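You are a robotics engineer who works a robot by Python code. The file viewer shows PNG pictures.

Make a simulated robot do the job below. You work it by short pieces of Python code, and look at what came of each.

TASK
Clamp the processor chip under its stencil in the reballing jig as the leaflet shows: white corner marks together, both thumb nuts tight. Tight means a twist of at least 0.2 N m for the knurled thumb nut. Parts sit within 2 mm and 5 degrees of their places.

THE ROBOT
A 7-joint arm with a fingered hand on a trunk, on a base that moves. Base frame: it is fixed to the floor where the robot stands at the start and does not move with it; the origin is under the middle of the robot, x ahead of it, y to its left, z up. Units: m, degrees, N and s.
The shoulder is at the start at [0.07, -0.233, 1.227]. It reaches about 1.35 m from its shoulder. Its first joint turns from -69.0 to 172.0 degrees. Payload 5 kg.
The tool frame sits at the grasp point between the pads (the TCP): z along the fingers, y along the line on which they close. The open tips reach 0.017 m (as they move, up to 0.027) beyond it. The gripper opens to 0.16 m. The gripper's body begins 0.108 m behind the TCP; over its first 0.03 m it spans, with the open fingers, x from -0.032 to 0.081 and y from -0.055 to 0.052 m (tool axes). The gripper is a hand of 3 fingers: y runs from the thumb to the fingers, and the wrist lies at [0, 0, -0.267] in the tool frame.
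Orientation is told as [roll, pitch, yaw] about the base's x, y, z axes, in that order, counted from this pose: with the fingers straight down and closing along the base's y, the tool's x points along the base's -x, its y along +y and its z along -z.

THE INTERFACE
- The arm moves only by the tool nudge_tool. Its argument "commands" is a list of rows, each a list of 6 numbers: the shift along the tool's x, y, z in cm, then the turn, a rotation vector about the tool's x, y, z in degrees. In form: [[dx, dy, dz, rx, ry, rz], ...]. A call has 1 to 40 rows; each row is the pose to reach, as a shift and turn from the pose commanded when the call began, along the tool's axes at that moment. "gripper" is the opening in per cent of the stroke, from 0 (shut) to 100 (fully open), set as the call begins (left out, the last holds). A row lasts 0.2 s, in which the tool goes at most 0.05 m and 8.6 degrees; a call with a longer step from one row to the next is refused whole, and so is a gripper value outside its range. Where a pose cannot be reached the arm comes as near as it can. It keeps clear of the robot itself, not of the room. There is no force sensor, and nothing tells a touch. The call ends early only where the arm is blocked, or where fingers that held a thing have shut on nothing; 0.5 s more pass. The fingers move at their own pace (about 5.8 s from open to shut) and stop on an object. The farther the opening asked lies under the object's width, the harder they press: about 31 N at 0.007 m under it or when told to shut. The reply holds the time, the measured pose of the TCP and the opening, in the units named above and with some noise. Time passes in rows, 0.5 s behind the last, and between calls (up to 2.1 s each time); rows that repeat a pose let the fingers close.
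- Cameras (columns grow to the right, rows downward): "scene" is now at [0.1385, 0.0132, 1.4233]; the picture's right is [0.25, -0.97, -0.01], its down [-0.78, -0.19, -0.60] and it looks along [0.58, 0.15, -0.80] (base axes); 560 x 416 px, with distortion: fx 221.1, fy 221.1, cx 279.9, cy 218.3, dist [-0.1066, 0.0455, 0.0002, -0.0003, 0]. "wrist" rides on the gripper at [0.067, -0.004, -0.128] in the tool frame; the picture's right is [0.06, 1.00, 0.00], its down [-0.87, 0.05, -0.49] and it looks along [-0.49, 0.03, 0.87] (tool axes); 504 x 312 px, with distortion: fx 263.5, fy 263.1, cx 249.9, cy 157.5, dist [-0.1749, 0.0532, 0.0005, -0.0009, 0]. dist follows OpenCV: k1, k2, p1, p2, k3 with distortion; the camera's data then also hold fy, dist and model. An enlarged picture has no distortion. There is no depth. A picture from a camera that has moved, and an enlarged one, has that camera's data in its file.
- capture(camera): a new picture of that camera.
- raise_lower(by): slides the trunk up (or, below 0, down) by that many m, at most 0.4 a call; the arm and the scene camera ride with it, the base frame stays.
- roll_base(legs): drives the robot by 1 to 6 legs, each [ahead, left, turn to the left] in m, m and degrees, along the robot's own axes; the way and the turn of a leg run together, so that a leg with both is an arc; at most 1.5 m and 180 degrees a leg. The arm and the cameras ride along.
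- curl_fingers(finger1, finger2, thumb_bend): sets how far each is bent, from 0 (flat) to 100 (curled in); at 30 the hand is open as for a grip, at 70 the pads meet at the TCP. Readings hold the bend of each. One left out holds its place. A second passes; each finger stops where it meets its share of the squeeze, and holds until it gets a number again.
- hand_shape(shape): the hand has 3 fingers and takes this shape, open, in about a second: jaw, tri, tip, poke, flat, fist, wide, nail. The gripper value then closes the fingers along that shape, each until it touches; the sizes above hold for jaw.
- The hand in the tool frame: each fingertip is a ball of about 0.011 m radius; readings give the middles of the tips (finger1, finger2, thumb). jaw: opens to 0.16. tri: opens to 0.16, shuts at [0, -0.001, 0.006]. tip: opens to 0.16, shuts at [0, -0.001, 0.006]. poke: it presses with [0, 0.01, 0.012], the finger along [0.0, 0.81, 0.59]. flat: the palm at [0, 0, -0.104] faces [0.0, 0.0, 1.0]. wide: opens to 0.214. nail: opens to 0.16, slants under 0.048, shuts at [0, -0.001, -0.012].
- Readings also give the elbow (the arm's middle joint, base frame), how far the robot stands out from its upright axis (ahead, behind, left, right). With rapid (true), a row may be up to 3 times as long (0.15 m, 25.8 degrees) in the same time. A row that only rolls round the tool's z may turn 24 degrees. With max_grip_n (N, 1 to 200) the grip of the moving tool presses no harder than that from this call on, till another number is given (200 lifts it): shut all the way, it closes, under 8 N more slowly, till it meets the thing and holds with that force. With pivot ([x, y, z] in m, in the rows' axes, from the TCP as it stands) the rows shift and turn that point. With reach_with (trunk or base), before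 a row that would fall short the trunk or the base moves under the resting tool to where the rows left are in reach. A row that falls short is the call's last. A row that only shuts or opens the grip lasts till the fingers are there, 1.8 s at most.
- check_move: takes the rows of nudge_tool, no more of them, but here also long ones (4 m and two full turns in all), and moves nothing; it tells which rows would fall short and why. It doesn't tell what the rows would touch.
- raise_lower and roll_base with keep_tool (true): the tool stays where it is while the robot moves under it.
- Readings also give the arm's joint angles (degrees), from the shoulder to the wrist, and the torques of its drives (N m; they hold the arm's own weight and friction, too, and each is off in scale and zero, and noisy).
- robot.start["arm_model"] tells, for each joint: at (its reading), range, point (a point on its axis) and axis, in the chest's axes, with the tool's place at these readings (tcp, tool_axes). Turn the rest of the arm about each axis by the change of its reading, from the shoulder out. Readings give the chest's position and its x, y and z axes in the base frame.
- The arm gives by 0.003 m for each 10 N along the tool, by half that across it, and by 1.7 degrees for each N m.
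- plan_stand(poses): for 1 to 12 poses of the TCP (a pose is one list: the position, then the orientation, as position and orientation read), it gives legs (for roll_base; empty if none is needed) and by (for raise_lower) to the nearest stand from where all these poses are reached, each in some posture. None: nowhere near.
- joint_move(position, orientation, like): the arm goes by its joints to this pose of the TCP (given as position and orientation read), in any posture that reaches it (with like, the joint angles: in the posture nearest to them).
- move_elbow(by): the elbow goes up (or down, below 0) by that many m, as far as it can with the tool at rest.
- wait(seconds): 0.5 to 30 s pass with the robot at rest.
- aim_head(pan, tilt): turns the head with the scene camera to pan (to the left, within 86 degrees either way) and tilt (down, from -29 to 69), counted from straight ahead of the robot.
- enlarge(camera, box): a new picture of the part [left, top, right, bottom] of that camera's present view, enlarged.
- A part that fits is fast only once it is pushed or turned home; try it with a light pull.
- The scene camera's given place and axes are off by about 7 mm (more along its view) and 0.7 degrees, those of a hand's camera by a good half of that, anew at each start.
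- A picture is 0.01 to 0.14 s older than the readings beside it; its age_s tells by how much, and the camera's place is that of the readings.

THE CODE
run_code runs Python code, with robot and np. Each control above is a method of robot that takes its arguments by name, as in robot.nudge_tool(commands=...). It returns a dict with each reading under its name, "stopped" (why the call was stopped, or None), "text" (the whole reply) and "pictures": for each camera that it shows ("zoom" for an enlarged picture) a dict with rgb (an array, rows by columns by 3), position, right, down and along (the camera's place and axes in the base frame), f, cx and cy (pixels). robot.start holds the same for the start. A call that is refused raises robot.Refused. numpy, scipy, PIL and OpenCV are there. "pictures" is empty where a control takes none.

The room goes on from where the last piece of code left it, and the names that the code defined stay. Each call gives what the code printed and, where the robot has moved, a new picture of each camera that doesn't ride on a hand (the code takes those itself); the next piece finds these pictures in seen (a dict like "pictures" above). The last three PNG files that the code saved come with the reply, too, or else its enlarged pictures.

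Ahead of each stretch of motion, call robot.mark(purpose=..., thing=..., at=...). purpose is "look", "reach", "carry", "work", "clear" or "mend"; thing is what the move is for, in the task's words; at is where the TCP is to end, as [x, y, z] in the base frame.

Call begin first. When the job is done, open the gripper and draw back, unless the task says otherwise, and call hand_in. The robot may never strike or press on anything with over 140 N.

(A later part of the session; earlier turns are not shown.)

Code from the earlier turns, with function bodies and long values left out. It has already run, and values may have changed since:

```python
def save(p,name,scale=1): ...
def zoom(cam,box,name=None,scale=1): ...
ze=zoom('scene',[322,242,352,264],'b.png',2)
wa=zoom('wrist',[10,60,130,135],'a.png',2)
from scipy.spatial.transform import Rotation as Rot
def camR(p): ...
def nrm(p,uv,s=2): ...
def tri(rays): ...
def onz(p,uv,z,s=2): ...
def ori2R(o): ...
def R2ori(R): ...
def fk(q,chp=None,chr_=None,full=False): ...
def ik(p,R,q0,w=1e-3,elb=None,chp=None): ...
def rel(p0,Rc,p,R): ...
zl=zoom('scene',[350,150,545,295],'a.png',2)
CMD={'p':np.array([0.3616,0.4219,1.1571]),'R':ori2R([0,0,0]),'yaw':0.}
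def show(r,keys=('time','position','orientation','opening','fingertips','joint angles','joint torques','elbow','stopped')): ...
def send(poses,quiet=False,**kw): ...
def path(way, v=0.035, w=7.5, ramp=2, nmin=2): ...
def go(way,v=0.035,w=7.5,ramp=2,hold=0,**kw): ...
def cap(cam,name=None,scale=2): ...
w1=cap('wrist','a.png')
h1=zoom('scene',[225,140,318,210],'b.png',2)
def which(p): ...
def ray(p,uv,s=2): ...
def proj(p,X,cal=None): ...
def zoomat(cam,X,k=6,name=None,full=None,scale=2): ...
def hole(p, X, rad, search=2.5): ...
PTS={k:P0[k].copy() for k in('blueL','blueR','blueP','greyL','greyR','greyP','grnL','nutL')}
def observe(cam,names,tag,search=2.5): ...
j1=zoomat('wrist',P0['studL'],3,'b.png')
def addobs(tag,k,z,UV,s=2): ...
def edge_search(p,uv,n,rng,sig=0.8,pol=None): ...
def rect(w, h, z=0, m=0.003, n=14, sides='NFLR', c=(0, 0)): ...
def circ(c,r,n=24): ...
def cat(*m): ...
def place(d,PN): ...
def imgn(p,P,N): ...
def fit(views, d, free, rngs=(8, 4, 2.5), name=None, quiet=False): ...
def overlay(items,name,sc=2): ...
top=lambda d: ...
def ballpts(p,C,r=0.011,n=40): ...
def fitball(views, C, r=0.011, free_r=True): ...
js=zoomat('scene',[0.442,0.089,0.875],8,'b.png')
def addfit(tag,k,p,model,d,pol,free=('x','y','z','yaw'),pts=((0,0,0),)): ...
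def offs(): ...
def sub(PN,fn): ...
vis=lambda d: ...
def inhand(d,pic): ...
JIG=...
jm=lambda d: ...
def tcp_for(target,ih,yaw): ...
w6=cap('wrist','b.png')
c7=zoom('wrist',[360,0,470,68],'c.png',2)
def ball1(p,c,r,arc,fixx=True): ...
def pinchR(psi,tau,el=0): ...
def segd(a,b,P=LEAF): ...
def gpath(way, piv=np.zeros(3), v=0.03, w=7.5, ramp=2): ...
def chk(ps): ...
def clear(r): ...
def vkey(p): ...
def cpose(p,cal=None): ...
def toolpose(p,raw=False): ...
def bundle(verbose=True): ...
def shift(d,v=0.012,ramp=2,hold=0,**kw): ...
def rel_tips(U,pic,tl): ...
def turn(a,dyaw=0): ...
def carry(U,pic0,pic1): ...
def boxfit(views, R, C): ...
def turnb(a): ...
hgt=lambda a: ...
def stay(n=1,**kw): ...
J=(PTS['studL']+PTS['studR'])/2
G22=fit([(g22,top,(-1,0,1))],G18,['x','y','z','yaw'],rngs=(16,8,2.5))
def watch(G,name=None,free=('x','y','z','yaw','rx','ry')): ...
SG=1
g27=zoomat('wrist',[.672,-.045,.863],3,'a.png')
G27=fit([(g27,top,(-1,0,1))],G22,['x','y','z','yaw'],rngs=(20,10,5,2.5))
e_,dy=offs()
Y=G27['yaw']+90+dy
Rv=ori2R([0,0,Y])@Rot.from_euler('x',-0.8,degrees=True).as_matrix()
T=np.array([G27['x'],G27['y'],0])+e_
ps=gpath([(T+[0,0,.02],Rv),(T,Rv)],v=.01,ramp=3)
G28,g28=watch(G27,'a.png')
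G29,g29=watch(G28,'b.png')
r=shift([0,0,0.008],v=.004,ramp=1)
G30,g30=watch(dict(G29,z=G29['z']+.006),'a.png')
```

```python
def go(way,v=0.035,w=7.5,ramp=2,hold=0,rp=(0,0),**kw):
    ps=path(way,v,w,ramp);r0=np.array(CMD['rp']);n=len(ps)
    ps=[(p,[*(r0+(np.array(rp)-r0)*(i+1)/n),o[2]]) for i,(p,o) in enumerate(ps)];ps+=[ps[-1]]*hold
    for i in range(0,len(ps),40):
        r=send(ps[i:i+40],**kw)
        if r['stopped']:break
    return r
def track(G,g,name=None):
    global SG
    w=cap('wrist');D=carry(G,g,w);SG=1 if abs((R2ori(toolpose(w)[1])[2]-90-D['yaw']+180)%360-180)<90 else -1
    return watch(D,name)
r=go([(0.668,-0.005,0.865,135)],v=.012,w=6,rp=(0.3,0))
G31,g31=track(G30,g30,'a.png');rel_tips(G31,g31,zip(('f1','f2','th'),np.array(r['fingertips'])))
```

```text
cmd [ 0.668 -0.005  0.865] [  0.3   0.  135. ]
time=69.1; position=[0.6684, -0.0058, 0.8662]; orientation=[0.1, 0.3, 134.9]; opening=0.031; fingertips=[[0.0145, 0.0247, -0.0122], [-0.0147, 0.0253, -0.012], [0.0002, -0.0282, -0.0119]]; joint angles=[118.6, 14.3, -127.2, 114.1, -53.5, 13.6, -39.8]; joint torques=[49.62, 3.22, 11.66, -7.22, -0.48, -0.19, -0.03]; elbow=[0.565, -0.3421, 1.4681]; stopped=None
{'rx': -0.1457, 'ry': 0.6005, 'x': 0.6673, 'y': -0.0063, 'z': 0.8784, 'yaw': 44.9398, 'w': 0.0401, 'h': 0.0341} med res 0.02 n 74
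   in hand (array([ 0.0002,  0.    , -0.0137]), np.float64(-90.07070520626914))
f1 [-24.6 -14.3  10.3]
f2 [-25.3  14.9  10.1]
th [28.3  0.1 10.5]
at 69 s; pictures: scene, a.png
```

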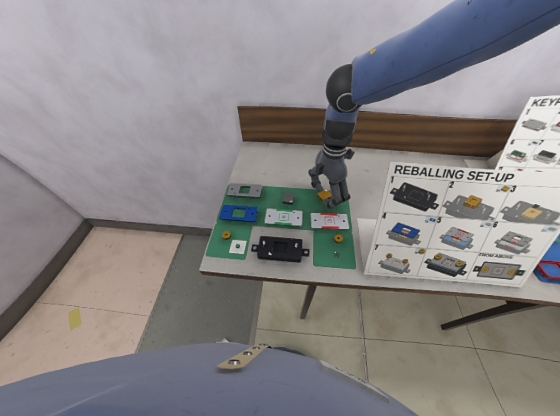

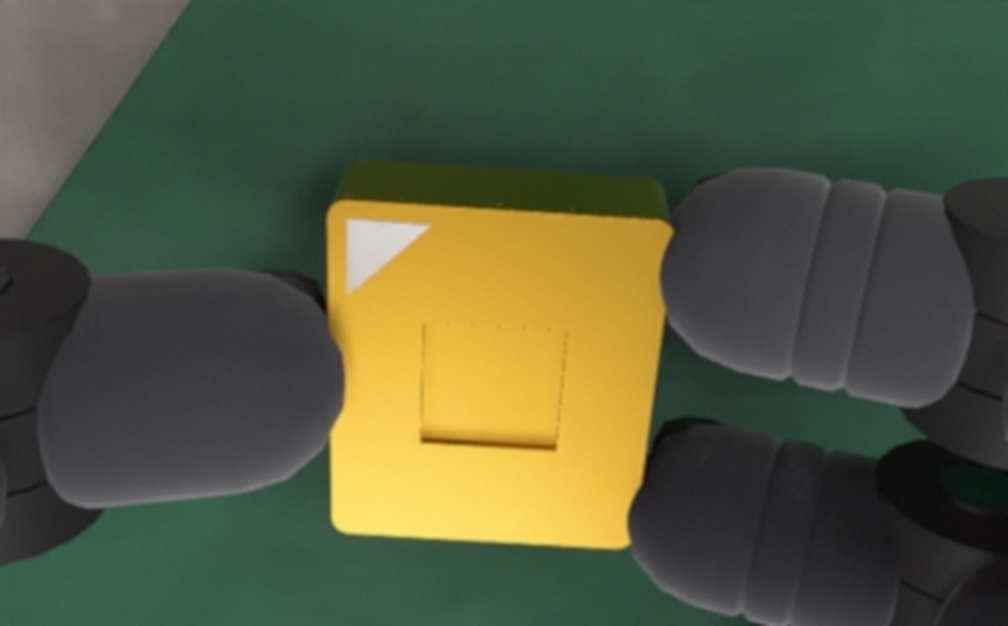

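```python
JIG=fit([(js,lambda d:rect(d['w'],d['h'],m=.008,sides='F'),(1,1,1)),(js,lambda d:sub(rect(d['w'],d['h'],m=.008,sides='LR',n=30),lambda q:q[0]>.004),(1,1,1)),(j1,lambda d:rect(d['w'],d['h'],m=.008,sides='FLN',n=30),(1,1,1)),(wa,lambda d:rect(d['w'],d['h'],m=.008,sides='FR'),(1,1,1))],dict(JIG,x=J[0],y=J[1],z=.8692),['x','y','z','yaw','w','h']);JY=JIG['yaw']
way=[(0.62,0.03,0.895,185),(0.50,0.085,0.907,258),(JIG['x']+.004,JIG['y'],0.902,JY+269.5),(JIG['x'],JIG['y'],0.885,JY+270.1)]
chk(path(way,v=.022,w=8))
r=go(way,v=.022,w=8,ramp=3,hold=1)
G32,g32=track(G31,g31,'a.png');w32=cap('wrist','b.png');s32=zoomat('scene',[J[0],J[1],.88],7,'c.png');offs()
```

```text
{'x': 0.4443, 'y': 0.0912, 'z': 0.869, 'yaw': 8.5172, 'w': 0.124, 'h': 0.0659, 'pw': 0.041, 'ph': 0.035} med res 0.02 n 109
every row is in reach
fingertips at the last pose, as now bent (base frame): [[0.467, 0.109, 0.898], [0.472, 0.079, 0.898], [0.417, 0.086, 0.899]]
cmd [0.4443 0.0912 0.885 ] [  0.     0.   278.62]
time=73.9; position=[0.4436, 0.0904, 0.8862]; orientation=[-0.1, -0.1, -81.7]; opening=0.0304; fingertips=[[0.0145, 0.0247, -0.0122], [-0.0147, 0.0253, -0.012], [0.0002, -0.0282, -0.0119]]; joint angles=[129.7, -2.5, -123.8, 133.1, -39.7, 9.0, -151.2]; joint torques=[37.43, 13.29, 7.03, -6.99, -0.38, -0.01, -0.14]; elbow=[0.5172, -0.1787, 1.5658]; stopped=None
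{'rx': -0.0067, 'ry': 1.5313, 'x': 0.4423, 'y': 0.0908, 'z': 0.9001, 'yaw': -171.7061, 'w': 0.0401, 'h': 0.0341} med res 0.01 n 74
   in hand (array([ 0.0003, -0.0003, -0.0136]), np.float64(-90.10081556336185))
actual [0.4426 0.0905 0.8865] [ -0.08  -0.12 -81.61] cmd-actual mm [ 1.7  0.6 -1.5] 0.22
at 74 s; pictures: scene, a.png, b.png, c.png
```

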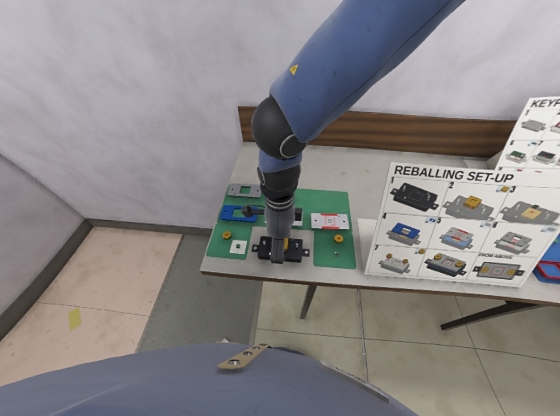

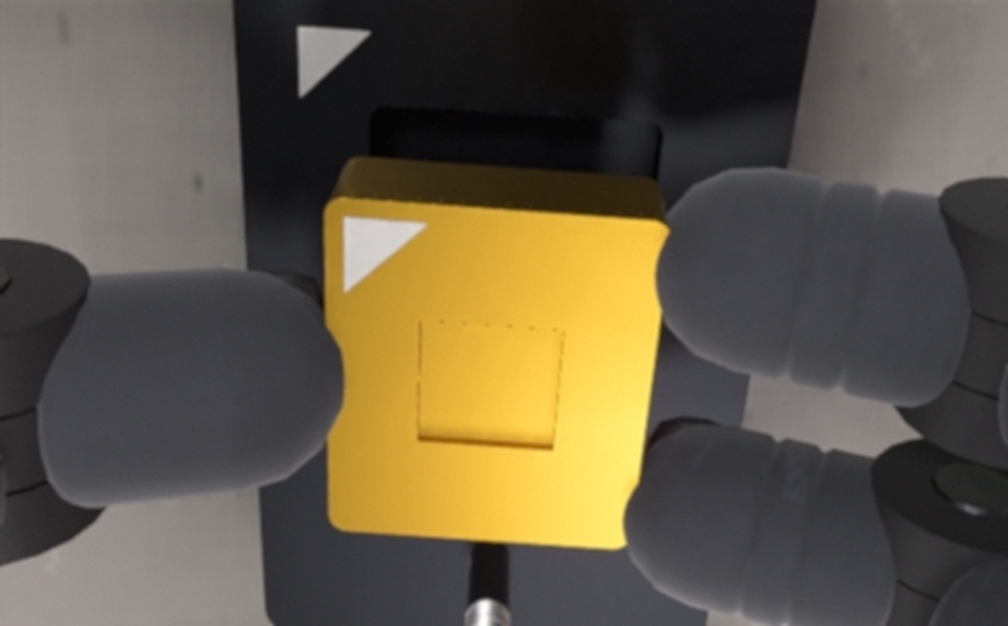

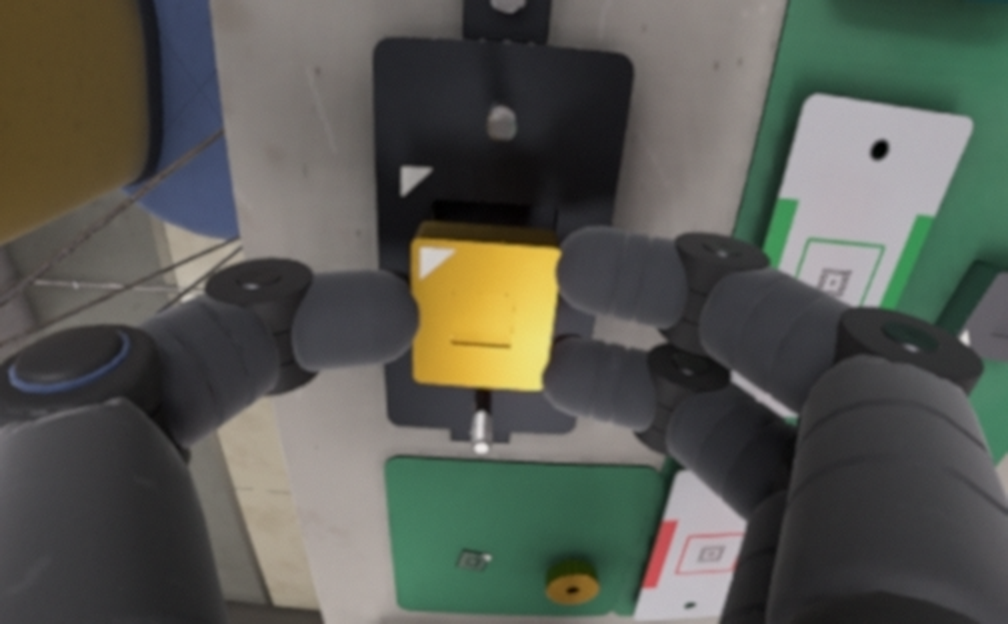

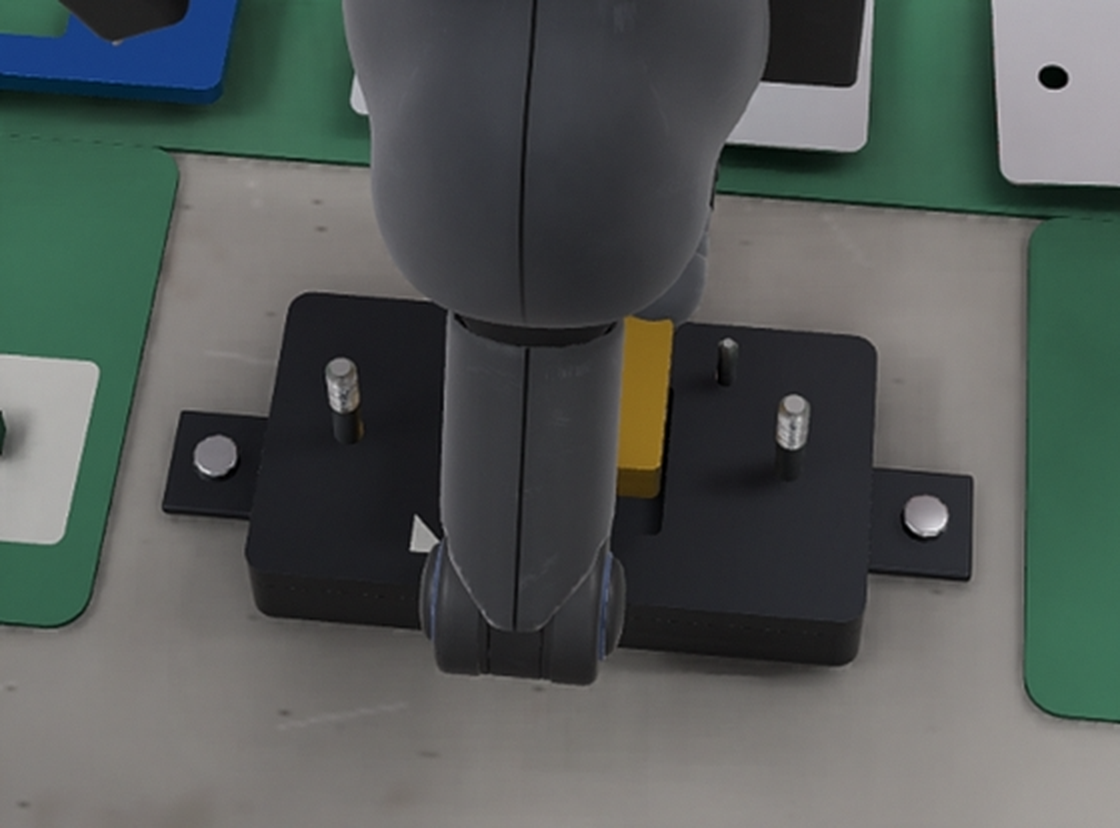

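```python
j32=zoom('wrist',[90,10,400,235]);sl=zoomat('wrist',PTS['studL'],6,'a.png');sr=zoomat('wrist',PTS['studR'],6,'b.png');ch32=zoomat('wrist',[.468,-.071,.852],6,'c.png')
def studtop(p,X,r=.0022):
    d=fit([(p,lambda d:circ([0,0,0],d['r'],36),None)],dict(x=X[0],y=X[1],z=X[2],yaw=0,r=r),['x','y','r'],rngs=(6,3,2),quiet=True);return d
observe('wrist',['grnL','nutR','redR2'],'w32')
jout=lambda d:sub(rect(d['w'],d['h'],m=.007,n=40),lambda q:(abs(q[0])>.032 and (q[1]>.018 or q[1]<-.04)) or (abs(q[1])>.061 and abs(q[0])>.014))
J32=fit([(j32,jout,(1,1,1))],dict(JIG,w=.124,h=.066),['x','y','z','yaw'],rngs=(8,4,2))
J32b=fit([(j32,jout,(1,1,1))],dict(J32,rx=0,ry=0),['x','y','z','yaw','rx','ry'],rngs=(2,))
```

```text
w32 [('grnL', [3.8, 4.3]), ('nutR', [-0.4, 6.5]), ('redR2', [1.0, 4.2])]
{'x': 0.4439, 'y': 0.0908, 'z': 0.8701, 'yaw': 8.4112, 'w': 0.124, 'h': 0.066, 'pw': 0.041, 'ph': 0.035} med res 0.24 n 74
{'x': 0.4439, 'y': 0.0908, 'z': 0.8699, 'yaw': 8.4166, 'w': 0.124, 'h': 0.066, 'pw': 0.041, 'ph': 0.035, 'rx': -0.2853, 'ry': -0.1993} med res 0.06 n 74
at 74 s; pictures: a.png, b.png, c.png
```

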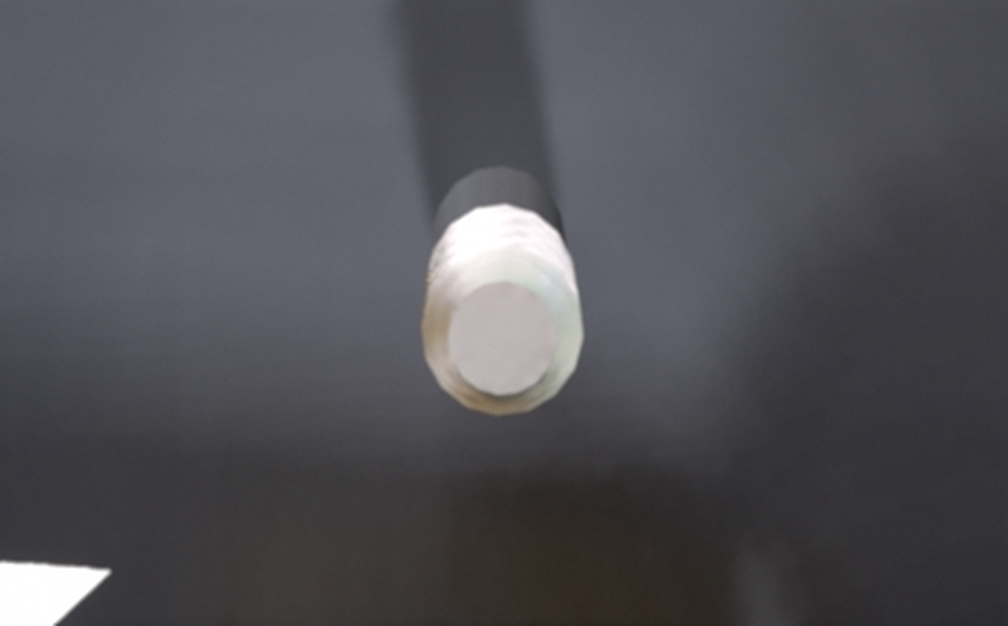

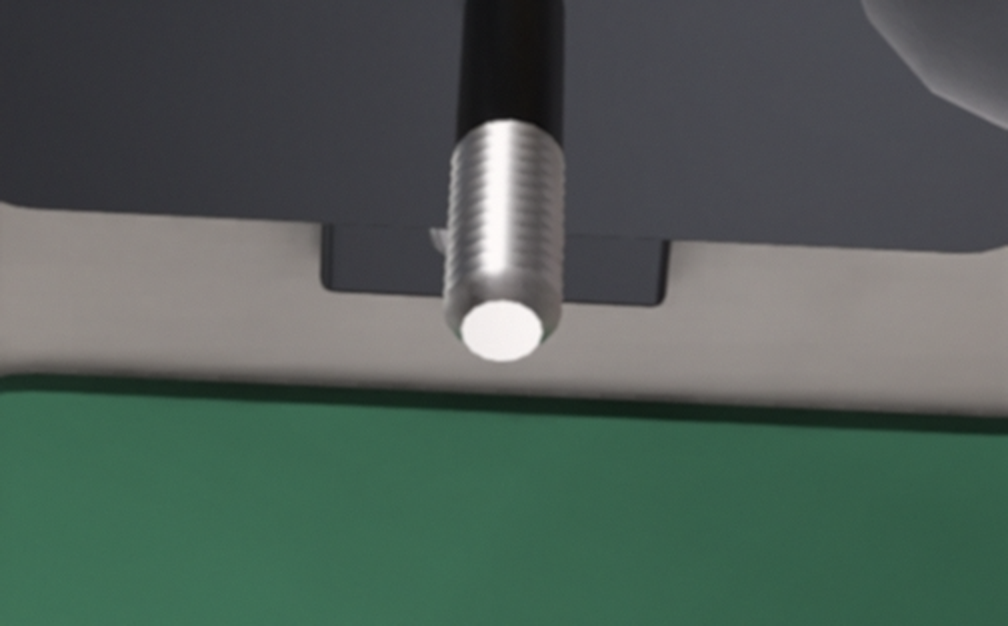

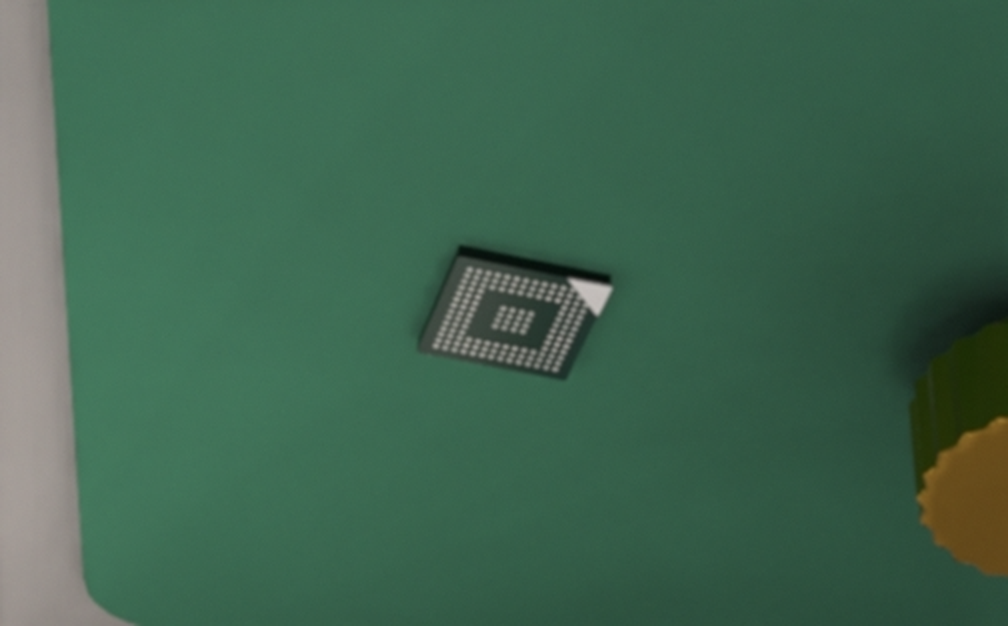

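```python
addobs('w32','studL',sl,(502,338));addobs('w32','studR',sr,(502,330));addobs('s32m','studL',s32,(341,367));addobs('s32m','studR',s32,(794,403))
bundle(['studL','studR','nutR','nutL','grnL'])
J32=fit([(j32,jout,(1,1,1))],J32,['x','y','z','yaw'],rngs=(8,4,2))
G32,g32=watch(G32)
def injig(D,Jd,depth=0):
    RU=Rot.from_euler('xyz',[D.get('rx',0),D.get('ry',0),D['yaw']],degrees=True).as_matrix();X=np.array([D['x'],D['y'],D['z']])-RU[:,2]*depth
    d=X-[Jd['x'],Jd['y'],Jd['z']];dy=(D['yaw']-Jd['yaw']+45)%90-45
    print('rel. jig (away,left,up) mm',(d@Rot.from_euler('z',Jd['yaw'],degrees=True).as_matrix()*1e3).round(2),'yaw',round(dy,2));return d,dy
d_,dy=injig(G32,J32,.012)
Gs=fit([(s32,lambda d:rect(d['w'],d['h'],sides='L'),(-1,0,1))],G32,['y']);Js=fit([(s32,lambda d:sub(rect(d['w'],d['h'],m=.008,sides='LR',n=30),lambda q:q[0]>.004),(1,1,1))],J32,['y']);injig(Gs,Js,.012)
T=CMD['p']-d_+[0,0,0.003]
r=go([(T[0],T[1],T[2]+.006,CMD['yaw']-dy),(*T,CMD['yaw']-dy)],v=.005,rp=(0.7,0),hold=1)
G33,g33=track(G32,g32,'a.png');j33=zoom('wrist',[90,0,400,235]);J33=fit([(j33,jout,(1,1,1))],J32,['x','y','z','yaw'],rngs=(8,4,2));d_,dy=injig(G33,J33,.012)
```

```text
view 0 [ 0.1 -0.   0.1 -0.2  0.2 -0.3]
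view 1 [-0.4 -0.1  1.  -0.2  0.2  1.6]
view 2 [-0.9  0.3 -0.1  0.2  0.6  0.1]
view 3 [-0.2 -0.2  0.5  0.5 -0.4  0.8]
view 4 [ 1.9 -0.1 -0.5  0.3 -0.3 -2.4]
view 5 [ 0.   0.1 -1.   0.   0.1 -0. ]
wrist [ 3.0879  0.7855  5.3463  0.8249  5.0628 -0.7306] [0.5 0.6 0.8 0.9 1.3 1.7]
scene [-0.152  -3.4442  8.0556  0.6398  0.4765  1.6147] [1.1 1.1 1.3 1.3 1.5 1.4] rms 0.5180042811055604
balls [array([ 0.015 ,  0.0333, -0.0124]), array([-0.0148,  0.0336, -0.0129]), array([ 0.0001, -0.0347, -0.0126])]
studL [0.4375 0.1356 0.8954] [0.4 0.4 0.9] s0m:0.6 w0m:0.6 w1m:0.7 w8m:0.4 w32:0.2 s32m:0.5
studR [0.4506 0.0467 0.8956] [0.4 0.4 0.9] s0m:0.7 w0m:0.3 w32:0.2 s32m:0.8
nutR [ 0.5168 -0.0672  0.8644] [0.5 0.5 0.9] s1:1.2 s0:0.8 w2:0.1 w7:0.6 w32:0.3
nutL [0.4498 0.2589 0.8644] [0.5 0.4 0.9] s1:0.5 w0:0.2 s0:0.3 w8m:0.3
grnL [0.551  0.1525 0.8606] [0.4 0.3 0.9] s1:0.7 w0:0.1 s0:1.1 w1:0.2 w2:0.1 w32:0.2
{'x': 0.4439, 'y': 0.0911, 'z': 0.8691, 'yaw': 8.4017, 'w': 0.124, 'h': 0.066, 'pw': 0.041, 'ph': 0.035} med res 0.23 n 74
{'rx': -0.0861, 'ry': 1.6298, 'x': 0.4423, 'y': 0.0911, 'z': 0.8993, 'yaw': -171.6808, 'w': 0.0401, 'h': 0.0341} med res 0.01 n 74
   in hand (array([ 0.0005, -0.0003, -0.0138]), np.float64(-90.07313159151617))
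rel. jig (away,left,up) mm [-1.28  0.32 18.13] yaw -0.08
{'rx': -0.0861, 'ry': 1.6298, 'x': 0.4423, 'y': 0.091, 'z': 0.8993, 'yaw': -171.6808, 'w': 0.0401, 'h': 0.0341} med res 0.0 n 14
{'x': 0.4439, 'y': 0.0912, 'z': 0.8691, 'yaw': 8.4017, 'w': 0.124, 'h': 0.066, 'pw': 0.041, 'ph': 0.035} med res 0.01 n 26
rel. jig (away,left,up) mm [-1.31  0.08 18.13] yaw -0.08
cmd [0.4456 0.091  0.8699] [  0.7   0.  278.7]
time=75.7; position=[0.4464, 0.0916, 0.8702]; orientation=[0.7, 0.3, -81.5]; opening=0.0304; fingertips=[[0.0145, 0.0247, -0.0122], [-0.0147, 0.0253, -0.012], [0.0002, -0.0282, -0.0119]]; joint angles=[128.2, -3.3, -124.8, 133.0, -39.9, 6.3, -151.2]; joint torques=[38.48, 11.68, 7.43, -6.31, -0.51, -0.16, -0.11]; elbow=[0.5209, -0.1687, 1.5564]; stopped=None
{'rx': -0.4215, 'ry': 2.3362, 'x': 0.4468, 'y': 0.0914, 'z': 0.8834, 'yaw': -171.5722, 'w': 0.0401, 'h': 0.0341} med res 0.01 n 74
   in hand (array([ 0.0006, -0.0003, -0.0139]), np.float64(-90.08734854851502))
{'x': 0.4461, 'y': 0.0909, 'z': 0.8691, 'yaw': 8.5163, 'w': 0.124, 'h': 0.066, 'pw': 0.041, 'ph': 0.035} med res 0.25 n 77
rel. jig (away,left,up) mm [1.23 0.51 2.25] yaw -0.09
at 76 s; pictures: scene, a.png
```

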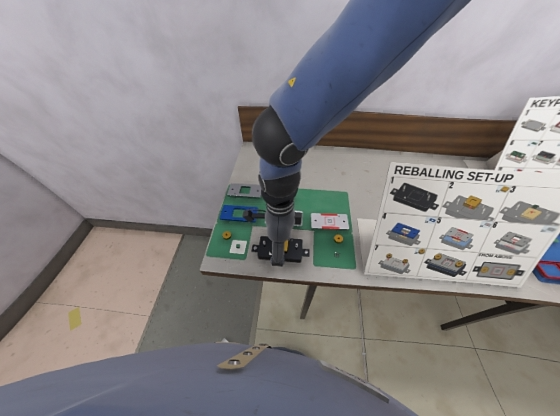

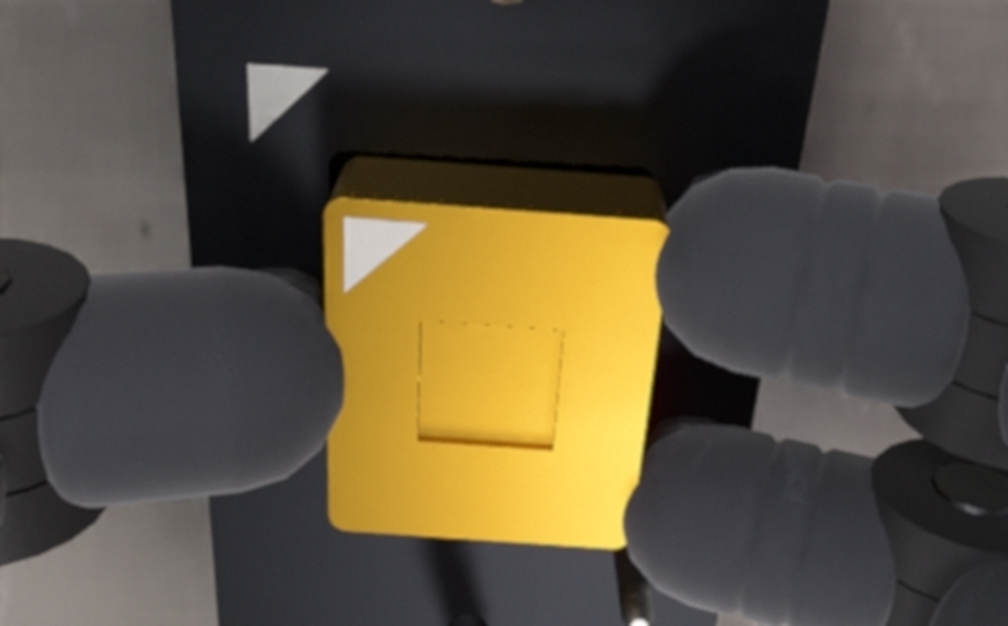

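```python
T=CMD['p']-[d_[0]*.6,d_[1],0.0005]
r=go([(*T,CMD['yaw']-dy)],v=.005,rp=(-1.0,0),hold=1)
def jigview(name=None):
    global G33,g33,J33
    G33,g33=track(G33,g33,name);j=zoom('wrist',[90,0,400,235]);J33=fit([(j,jout,(1,1,1))],J33,['x','y','z','yaw'],rngs=(8,4,2));return injig(G33,J33,.012)
d_,dy=jigview('a.png')
```

```text
cmd [0.4449 0.0903 0.8694] [ -1.     0.   278.79]
time=76.4; position=[0.4464, 0.0885, 0.8701]; orientation=[-0.6, 0.1, -81.2]; opening=0.0304; fingertips=[[0.0145, 0.0247, -0.0122], [-0.0147, 0.0253, -0.012], [0.0002, -0.0282, -0.0119]]; joint angles=[127.8, -2.8, -125.0, 132.5, -39.6, 7.7, -152.4]; joint torques=[38.01, 11.62, 7.69, -6.19, -0.36, 0.07, -0.16]; elbow=[0.526, -0.1745, 1.5528]; stopped=None
{'rx': -0.4256, 'ry': 1.0267, 'x': 0.4456, 'y': 0.0897, 'z': 0.8818, 'yaw': -171.3145, 'w': 0.0401, 'h': 0.0341} med res 0.01 n 74
   in hand (array([ 0.0006, -0.0003, -0.014 ]), np.float64(-90.09139690760885))
{'x': 0.445, 'y': 0.0909, 'z': 0.8681, 'yaw': 8.4287, 'w': 0.124, 'h': 0.066, 'pw': 0.041, 'ph': 0.035} med res 0.02 n 77
rel. jig (away,left,up) mm [ 0.58 -1.11  1.73] yaw 0.26
at 76 s; pictures: scene, a.png
```

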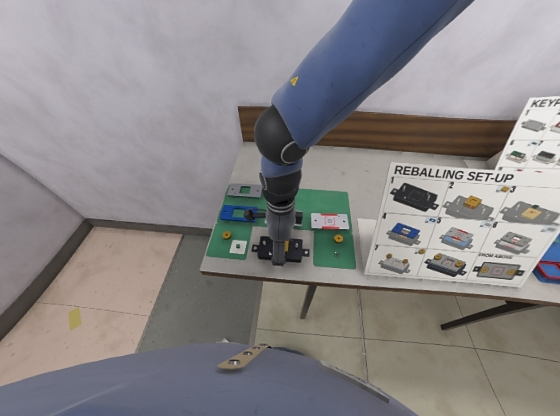

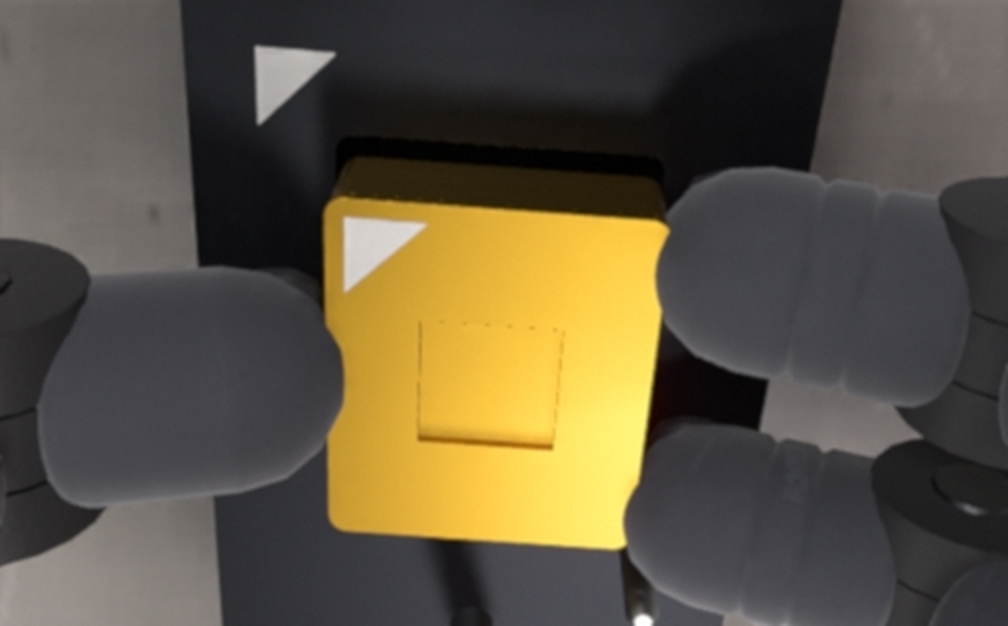

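```python
r=shift([-d_[0]*.8,-d_[1]*.7,-0.001],hold=1)
d_,dy=jigview('a.png')
```

```text
cmd [0.4443 0.091  0.8684] [ -1.     0.   278.79]
time=77.1; position=[0.4449, 0.0915, 0.8693]; orientation=[-0.6, 0.2, -81.2]; opening=0.0304; fingertips=[[0.0145, 0.0247, -0.0122], [-0.0147, 0.0253, -0.012], [0.0002, -0.0282, -0.0119]]; joint angles=[127.7, -3.0, -124.9, 132.5, -39.7, 7.5, -152.1]; joint torques=[38.28, 11.68, 7.52, -5.93, -0.45, 0.01, -0.15]; elbow=[0.5235, -0.1758, 1.5515]; stopped=None
{'rx': -0.0626, 'ry': 1.1883, 'x': 0.4442, 'y': 0.0908, 'z': 0.8812, 'yaw': -171.3641, 'w': 0.0401, 'h': 0.0341} med res 0.01 n 74
   in hand (array([ 0.0006, -0.0003, -0.0139]), np.float64(-90.1408691110301))
{'x': 0.4453, 'y': 0.0907, 'z': 0.8688, 'yaw': 8.4583, 'w': 0.124, 'h': 0.066, 'pw': 0.041, 'ph': 0.035} med res 0.21 n 78
rel. jig (away,left,up) mm [-0.81  0.24  0.41] yaw 0.18
at 77 s; pictures: scene, a.png
```

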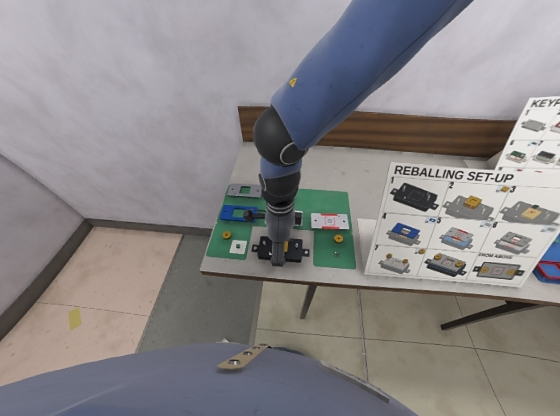

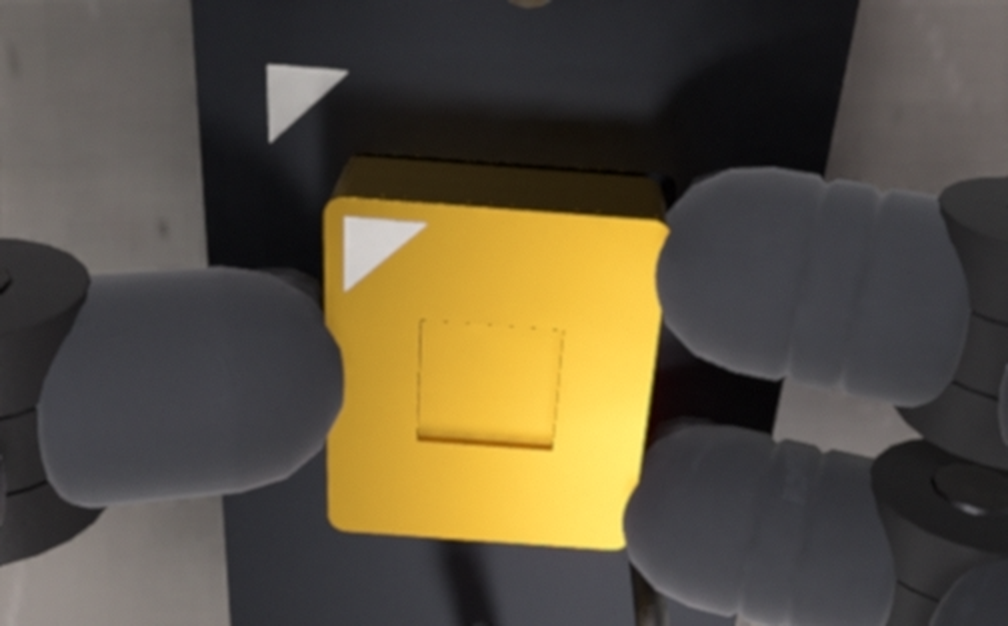

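```python
d_,dy=jigview();r=shift([-d_[0]*.5,-d_[1]*.5,-0.0002],hold=2);d_,dy=jigview()
z=zoom('wrist',[190,100,300,168]);save(np.clip(255*(z['rgb']/255.)**.5,0,255).astype(np.uint8),'a.png',2)
```

```text
{'rx': -0.0603, 'ry': 1.1383, 'x': 0.4442, 'y': 0.0908, 'z': 0.8812, 'yaw': -171.3912, 'w': 0.0401, 'h': 0.0341} med res 0.01 n 74
   in hand (array([ 0.0006, -0.0003, -0.0139]), np.float64(-90.1679284461386))
{'x': 0.4453, 'y': 0.0907, 'z': 0.8688, 'yaw': 8.4555, 'w': 0.124, 'h': 0.066, 'pw': 0.041, 'ph': 0.035} med res 0.23 n 78
rel. jig (away,left,up) mm [-0.81  0.22  0.37] yaw 0.15
cmd [0.4447 0.091  0.8682] [ -1.     0.   278.79]
time=77.8; position=[0.445, 0.0915, 0.8693]; orientation=[-0.6, 0.2, -81.2]; opening=0.0304; fingertips=[[0.0145, 0.0247, -0.0122], [-0.0147, 0.0253, -0.012], [0.0002, -0.0282, -0.0119]]; joint angles=[127.7, -3.0, -124.9, 132.5, -39.7, 7.5, -152.1]; joint torques=[39.49, 12.39, 7.43, -5.36, -0.35, -0.07, -0.07]; elbow=[0.5235, -0.1758, 1.5515]; stopped=None
{'rx': -0.0551, 'ry': 1.1208, 'x': 0.4442, 'y': 0.0907, 'z': 0.8812, 'yaw': -171.4044, 'w': 0.0401, 'h': 0.0341} med res 0.01 n 74
   in hand (array([ 0.0006, -0.0003, -0.0139]), np.float64(-90.17318496392396))
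{'x': 0.4453, 'y': 0.0907, 'z': 0.8688, 'yaw': 8.4438, 'w': 0.124, 'h': 0.066, 'pw': 0.041, 'ph': 0.035} med res 0.21 n 77
rel. jig (away,left,up) mm [-0.81  0.21  0.36] yaw 0.15
at 78 s; pictures: scene, a.png
```

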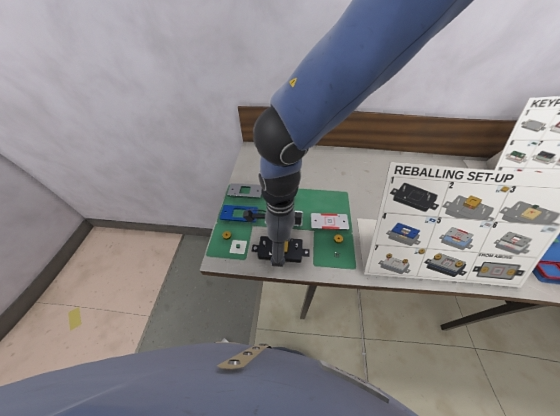

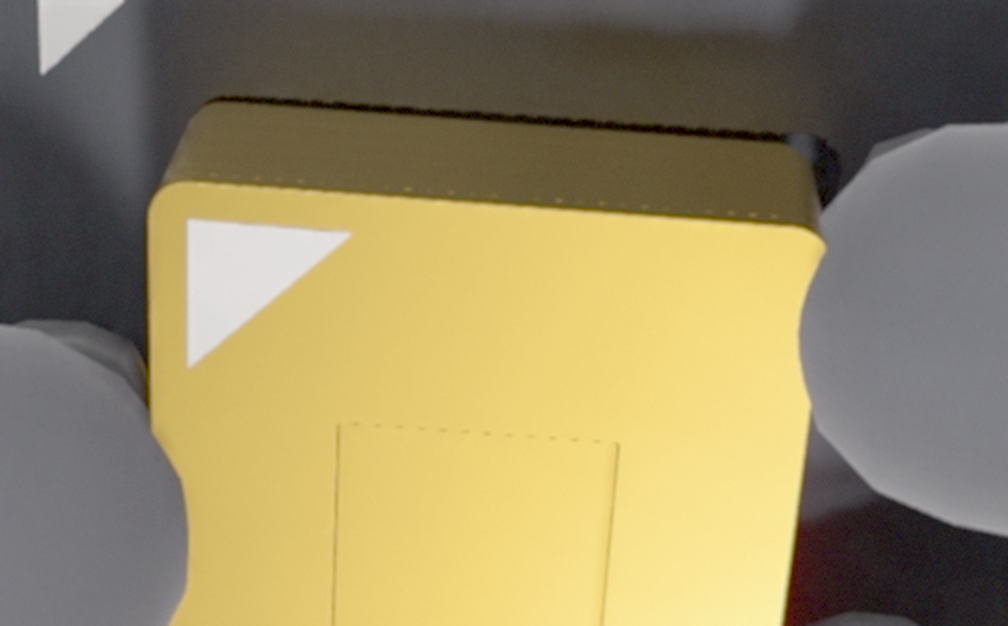

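```python
r=shift([0.0006,0.0,-0.0002],hold=1);d_,dy=jigview()
z=zoom('wrist',[190,100,300,168]);save(np.clip(255*(z['rgb']/255.)**.5,0,255).astype(np.uint8),'a.png',2)
```

```text
cmd [0.4453 0.091  0.868 ] [ -1.     0.   278.79]
time=78.3; position=[0.4452, 0.0897, 0.8692]; orientation=[-0.6, 0.2, -81.2]; opening=0.0304; fingertips=[[0.0145, 0.0247, -0.0122], [-0.0147, 0.0253, -0.012], [0.0002, -0.0282, -0.0119]]; joint angles=[127.7, -2.9, -125.0, 132.5, -39.7, 7.5, -152.3]; joint torques=[39.15, 12.05, 7.06, -5.02, -0.48, -0.09, -0.18]; elbow=[0.5249, -0.1729, 1.5528]; stopped=None
{'rx': -0.0599, 'ry': 1.5677, 'x': 0.4448, 'y': 0.0886, 'z': 0.8806, 'yaw': -171.3951, 'w': 0.0401, 'h': 0.0341} med res 0.02 n 74
   in hand (array([ 0.0006, -0.0004, -0.0139]), np.float64(-90.14725858720075))
{'x': 0.4449, 'y': 0.0897, 'z': 0.8683, 'yaw': 8.432, 'w': 0.124, 'h': 0.066, 'pw': 0.041, 'ph': 0.035} med res 0.12 n 78
rel. jig (away,left,up) mm [ 0.1  -1.01  0.32] yaw 0.17
at 78 s; pictures: scene, a.png
```

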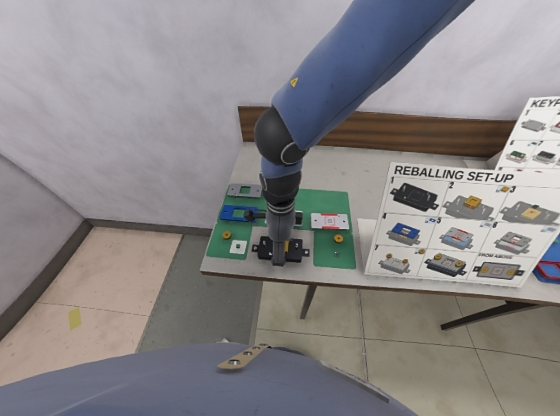

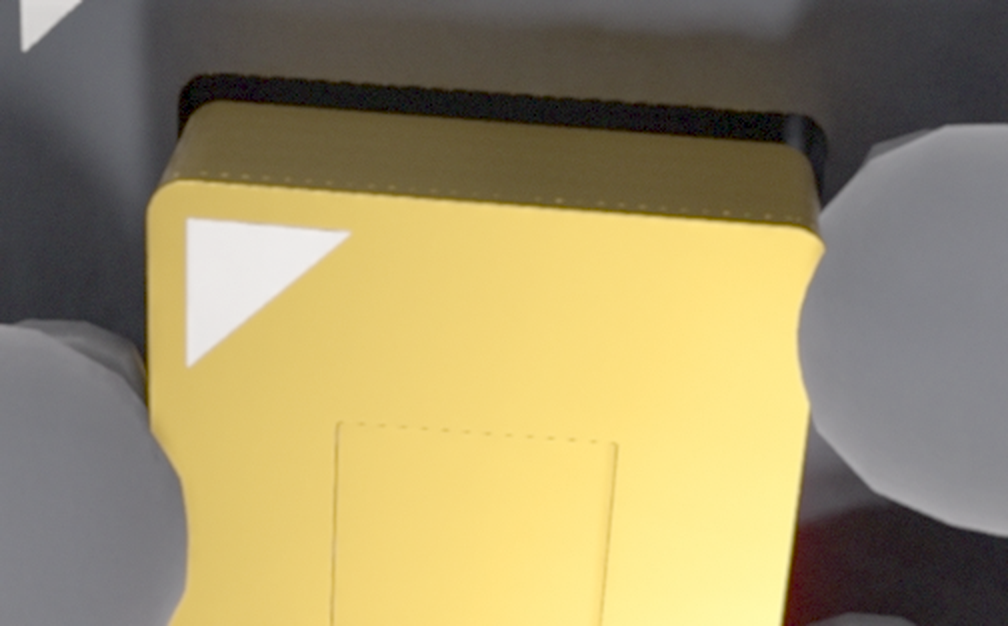

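```python
r=shift([-0.0001,0.0007,-0.0003],hold=1);d_,dy=jigview()
z=zoom('wrist',[190,100,300,168]);save(np.clip(255*(z['rgb']/255.)**.5,0,255).astype(np.uint8),'a.png',2)
```

```text
cmd [0.4452 0.0917 0.8677] [ -1.     0.   278.79]
time=78.9; position=[0.4455, 0.0892, 0.8683]; orientation=[-0.5, 0.1, -81.2]; opening=0.0304; fingertips=[[0.0145, 0.0247, -0.0122], [-0.0147, 0.0253, -0.012], [0.0002, -0.0282, -0.0119]]; joint angles=[127.7, -3.0, -124.9, 132.5, -39.7, 7.5, -152.3]; joint torques=[38.61, 11.27, 7.56, -4.95, -0.33, -0.06, -0.02]; elbow=[0.525, -0.1744, 1.553]; stopped=None
{'rx': -0.1512, 'ry': 1.6323, 'x': 0.4451, 'y': 0.0906, 'z': 0.8807, 'yaw': -171.3438, 'w': 0.0401, 'h': 0.0341} med res 0.01 n 74
   in hand (array([ 0.0006, -0.0004, -0.0139]), np.float64(-90.15497227636752))
{'x': 0.4452, 'y': 0.0908, 'z': 0.8683, 'yaw': 8.4791, 'w': 0.124, 'h': 0.066, 'pw': 0.041, 'ph': 0.035} med res 0.02 n 78
rel. jig (away,left,up) mm [ 0.19 -0.19  0.36] yaw 0.18
at 79 s; pictures: scene, a.png
```

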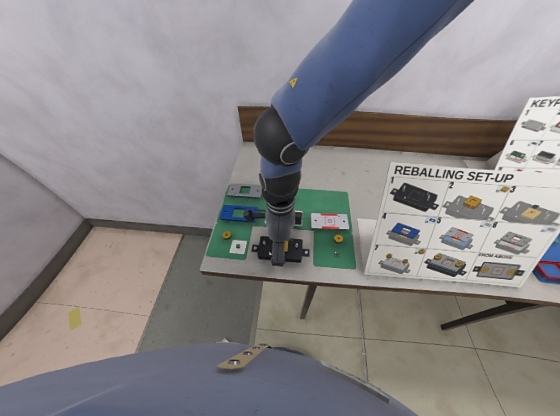

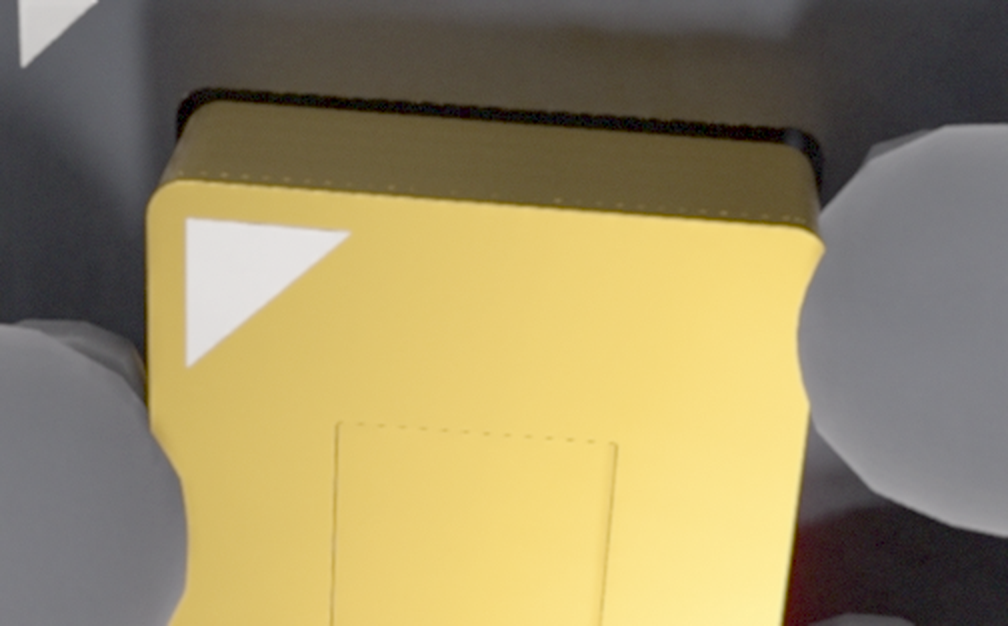

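```python
robot.mark(purpose='clear',thing='gold chip insert of the jig',at=[float(x) for x in CMD['p']])
r=stay(1,gripper=25)
G33['z']-=0.005
d_,dy=jigview('a.png')
```

```text
cmd [0.4452 0.0917 0.8677] [ -1.     0.   278.79]
time=80.1; position=[0.4453, 0.0892, 0.8684]; orientation=[-0.5, 0.2, -81.2]; opening=0.0388; fingertips=[[0.0153, 0.0299, -0.0117], [-0.0152, 0.0302, -0.012], [0.0006, -0.0338, -0.0125]]; joint angles=[127.7, -2.9, -124.9, 132.5, -39.7, 7.5, -152.3]; joint torques=[37.89, 11.77, 7.52, -5.96, -0.4, -0.09, -0.12]; elbow=[0.5251, -0.1746, 1.5506]; stopped=None
{'rx': 0.2331, 'ry': -0.157, 'x': 0.4451, 'y': 0.0908, 'z': 0.8748, 'yaw': -171.7118, 'w': 0.0401, 'h': 0.0341} med res 0.01 n 74
   in hand (array([ 0.0009, -0.0001, -0.008 ]), np.float64(-90.52737246657853))
{'x': 0.4452, 'y': 0.0908, 'z': 0.8683, 'yaw': 8.4815, 'w': 0.124, 'h': 0.066, 'pw': 0.041, 'ph': 0.035} med res 0.02 n 77
rel. jig (away,left,up) mm [-0.12  0.02 -5.53] yaw -0.19
at 80 s; pictures: scene, a.png
```

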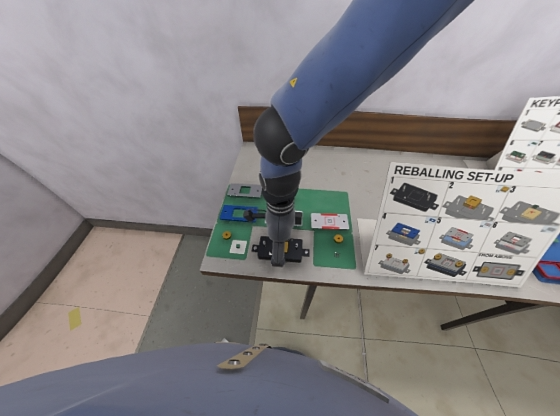

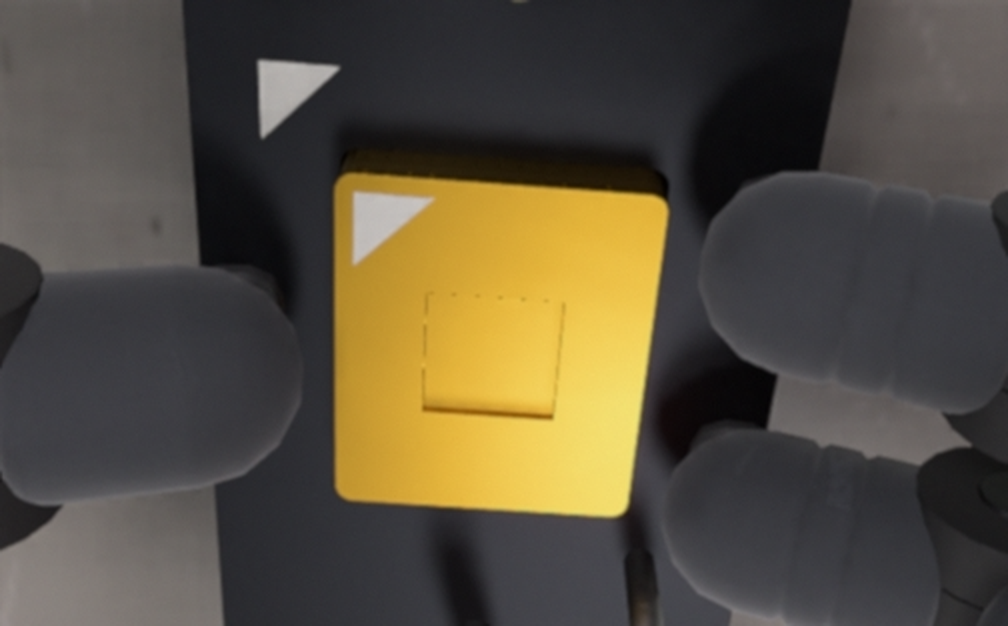

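```python
a_,A_=toolpose(w1);KN={}
for k,u1,u2,u3 in(('thM',(898,148),(48,360),(120,347)),('thD',(824,325),(234,281),(316,283)),('fD',(414,601),(757,256),(662,243)),('fP',(320,498),(958,345),(848,318))):
    X,e1=tri([ray(h1,u1),ray(w1,u2)]);x=(X-a_)@A_
    b_,B_=toolpose(w6);o,d=ray(w6,u3);o=(o-b_)@B_;d=d@B_;x6=o+d*(x[0]-o[0])/d[0];KN[k]=(x,x6);print(k,(x*1e3).round(1),e1,(x6*1e3).round(1))
cs=[]
for u1,u2,u3 in(((519,384),(654,262),(613,284)),((657,426),(742,75),(567,379)),((630,543),(892,104),(418,348)),((489,502),(802,287),(458,255))):
    X,e1=tri([ray(ze,u1),ray(c7,u2),ray(ch32,u3)]);cs.append(X);print(X,e1)
cs=np.array(cs);CC=cs.mean(0);print(CC,[(round(np.linalg.norm(cs[i]-cs[i-1]),4),round(np.degrees(np.arctan2(*(cs[i]-cs[i-1])[[1,0]])),1)) for i in range(4)])
o,d=ray(ch32,(461,245));t=((cs[3]-o)[:2]@d[:2])/(d[:2]@d[:2]);print('chip thickness',cs[3][2]-(o+t*d)[2])
A=onz(zl,(84,697),0.8505);B=onz(zl,(992,785),0.8505);uu=(B-A)/np.linalg.norm(B-A);o,d=ray(zl,(234,81));TL=o+d*((A-o)@uu)/(d@uu);print(A,B,TL,'chip to leaflet edge',(A-CC)@uu)
LEAF=np.array([A+(TL-A)*a+(B-A)*b for a in np.linspace(0,1,101) for b in np.r_[0,.01,.02,.04,np.linspace(.06,1,30)]])
nf=zoom('wrist',[265,115,325,190],'a.png',2);nt_=zoom('wrist',[165,120,225,160],'b.png',2);rc=zoom('wrist',[215,130,275,172],'c.png',2)
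```

```text
thM [ 15.5 -71.4 -61.1] [np.float64(0.53), np.float64(0.53)] [ 15.5 -61.5 -55.3]
thD [ 12.3 -56.5 -22.2] [np.float64(0.47), np.float64(0.47)] [ 12.3 -37.3 -21.7]
fD [ 26.   57.5 -23.2] [np.float64(0.23), np.float64(0.23)] [ 26.   36.7 -20.7]
fP [ 28.5  75.1 -62.1] [np.float64(0.16), np.float64(0.16)] [ 28.5  58.8 -54.9]
[ 0.4757 -0.0634  0.8528] [np.float64(0.23), np.float64(0.15), np.float64(0.12)]
[ 0.4744 -0.0774  0.8528] [np.float64(0.12), np.float64(0.07), np.float64(0.07)]
[ 0.4605 -0.076   0.8528] [np.float64(0.21), np.float64(0.09), np.float64(0.21)]
[ 0.4616 -0.062   0.853 ] [np.float64(0.12), np.float64(0.08), np.float64(0.12)]
[ 0.4681 -0.0697  0.8528] [(np.float64(0.0142), np.float64(-5.7)), (np.float64(0.0141), np.float64(-95.7)), (np.float64(0.014), np.float64(174.0)), (np.float64(0.014), np.float64(85.2))]
chip thickness 0.0011052544550136378
[ 0.4261 -0.1491  0.8505] [ 0.4855 -0.5689  0.8505] [ 0.5783 -0.1276  1.1109] chip to leaflet edge 0.07272240762189539
at 80 s; pictures: a.png, b.png, c.png
```

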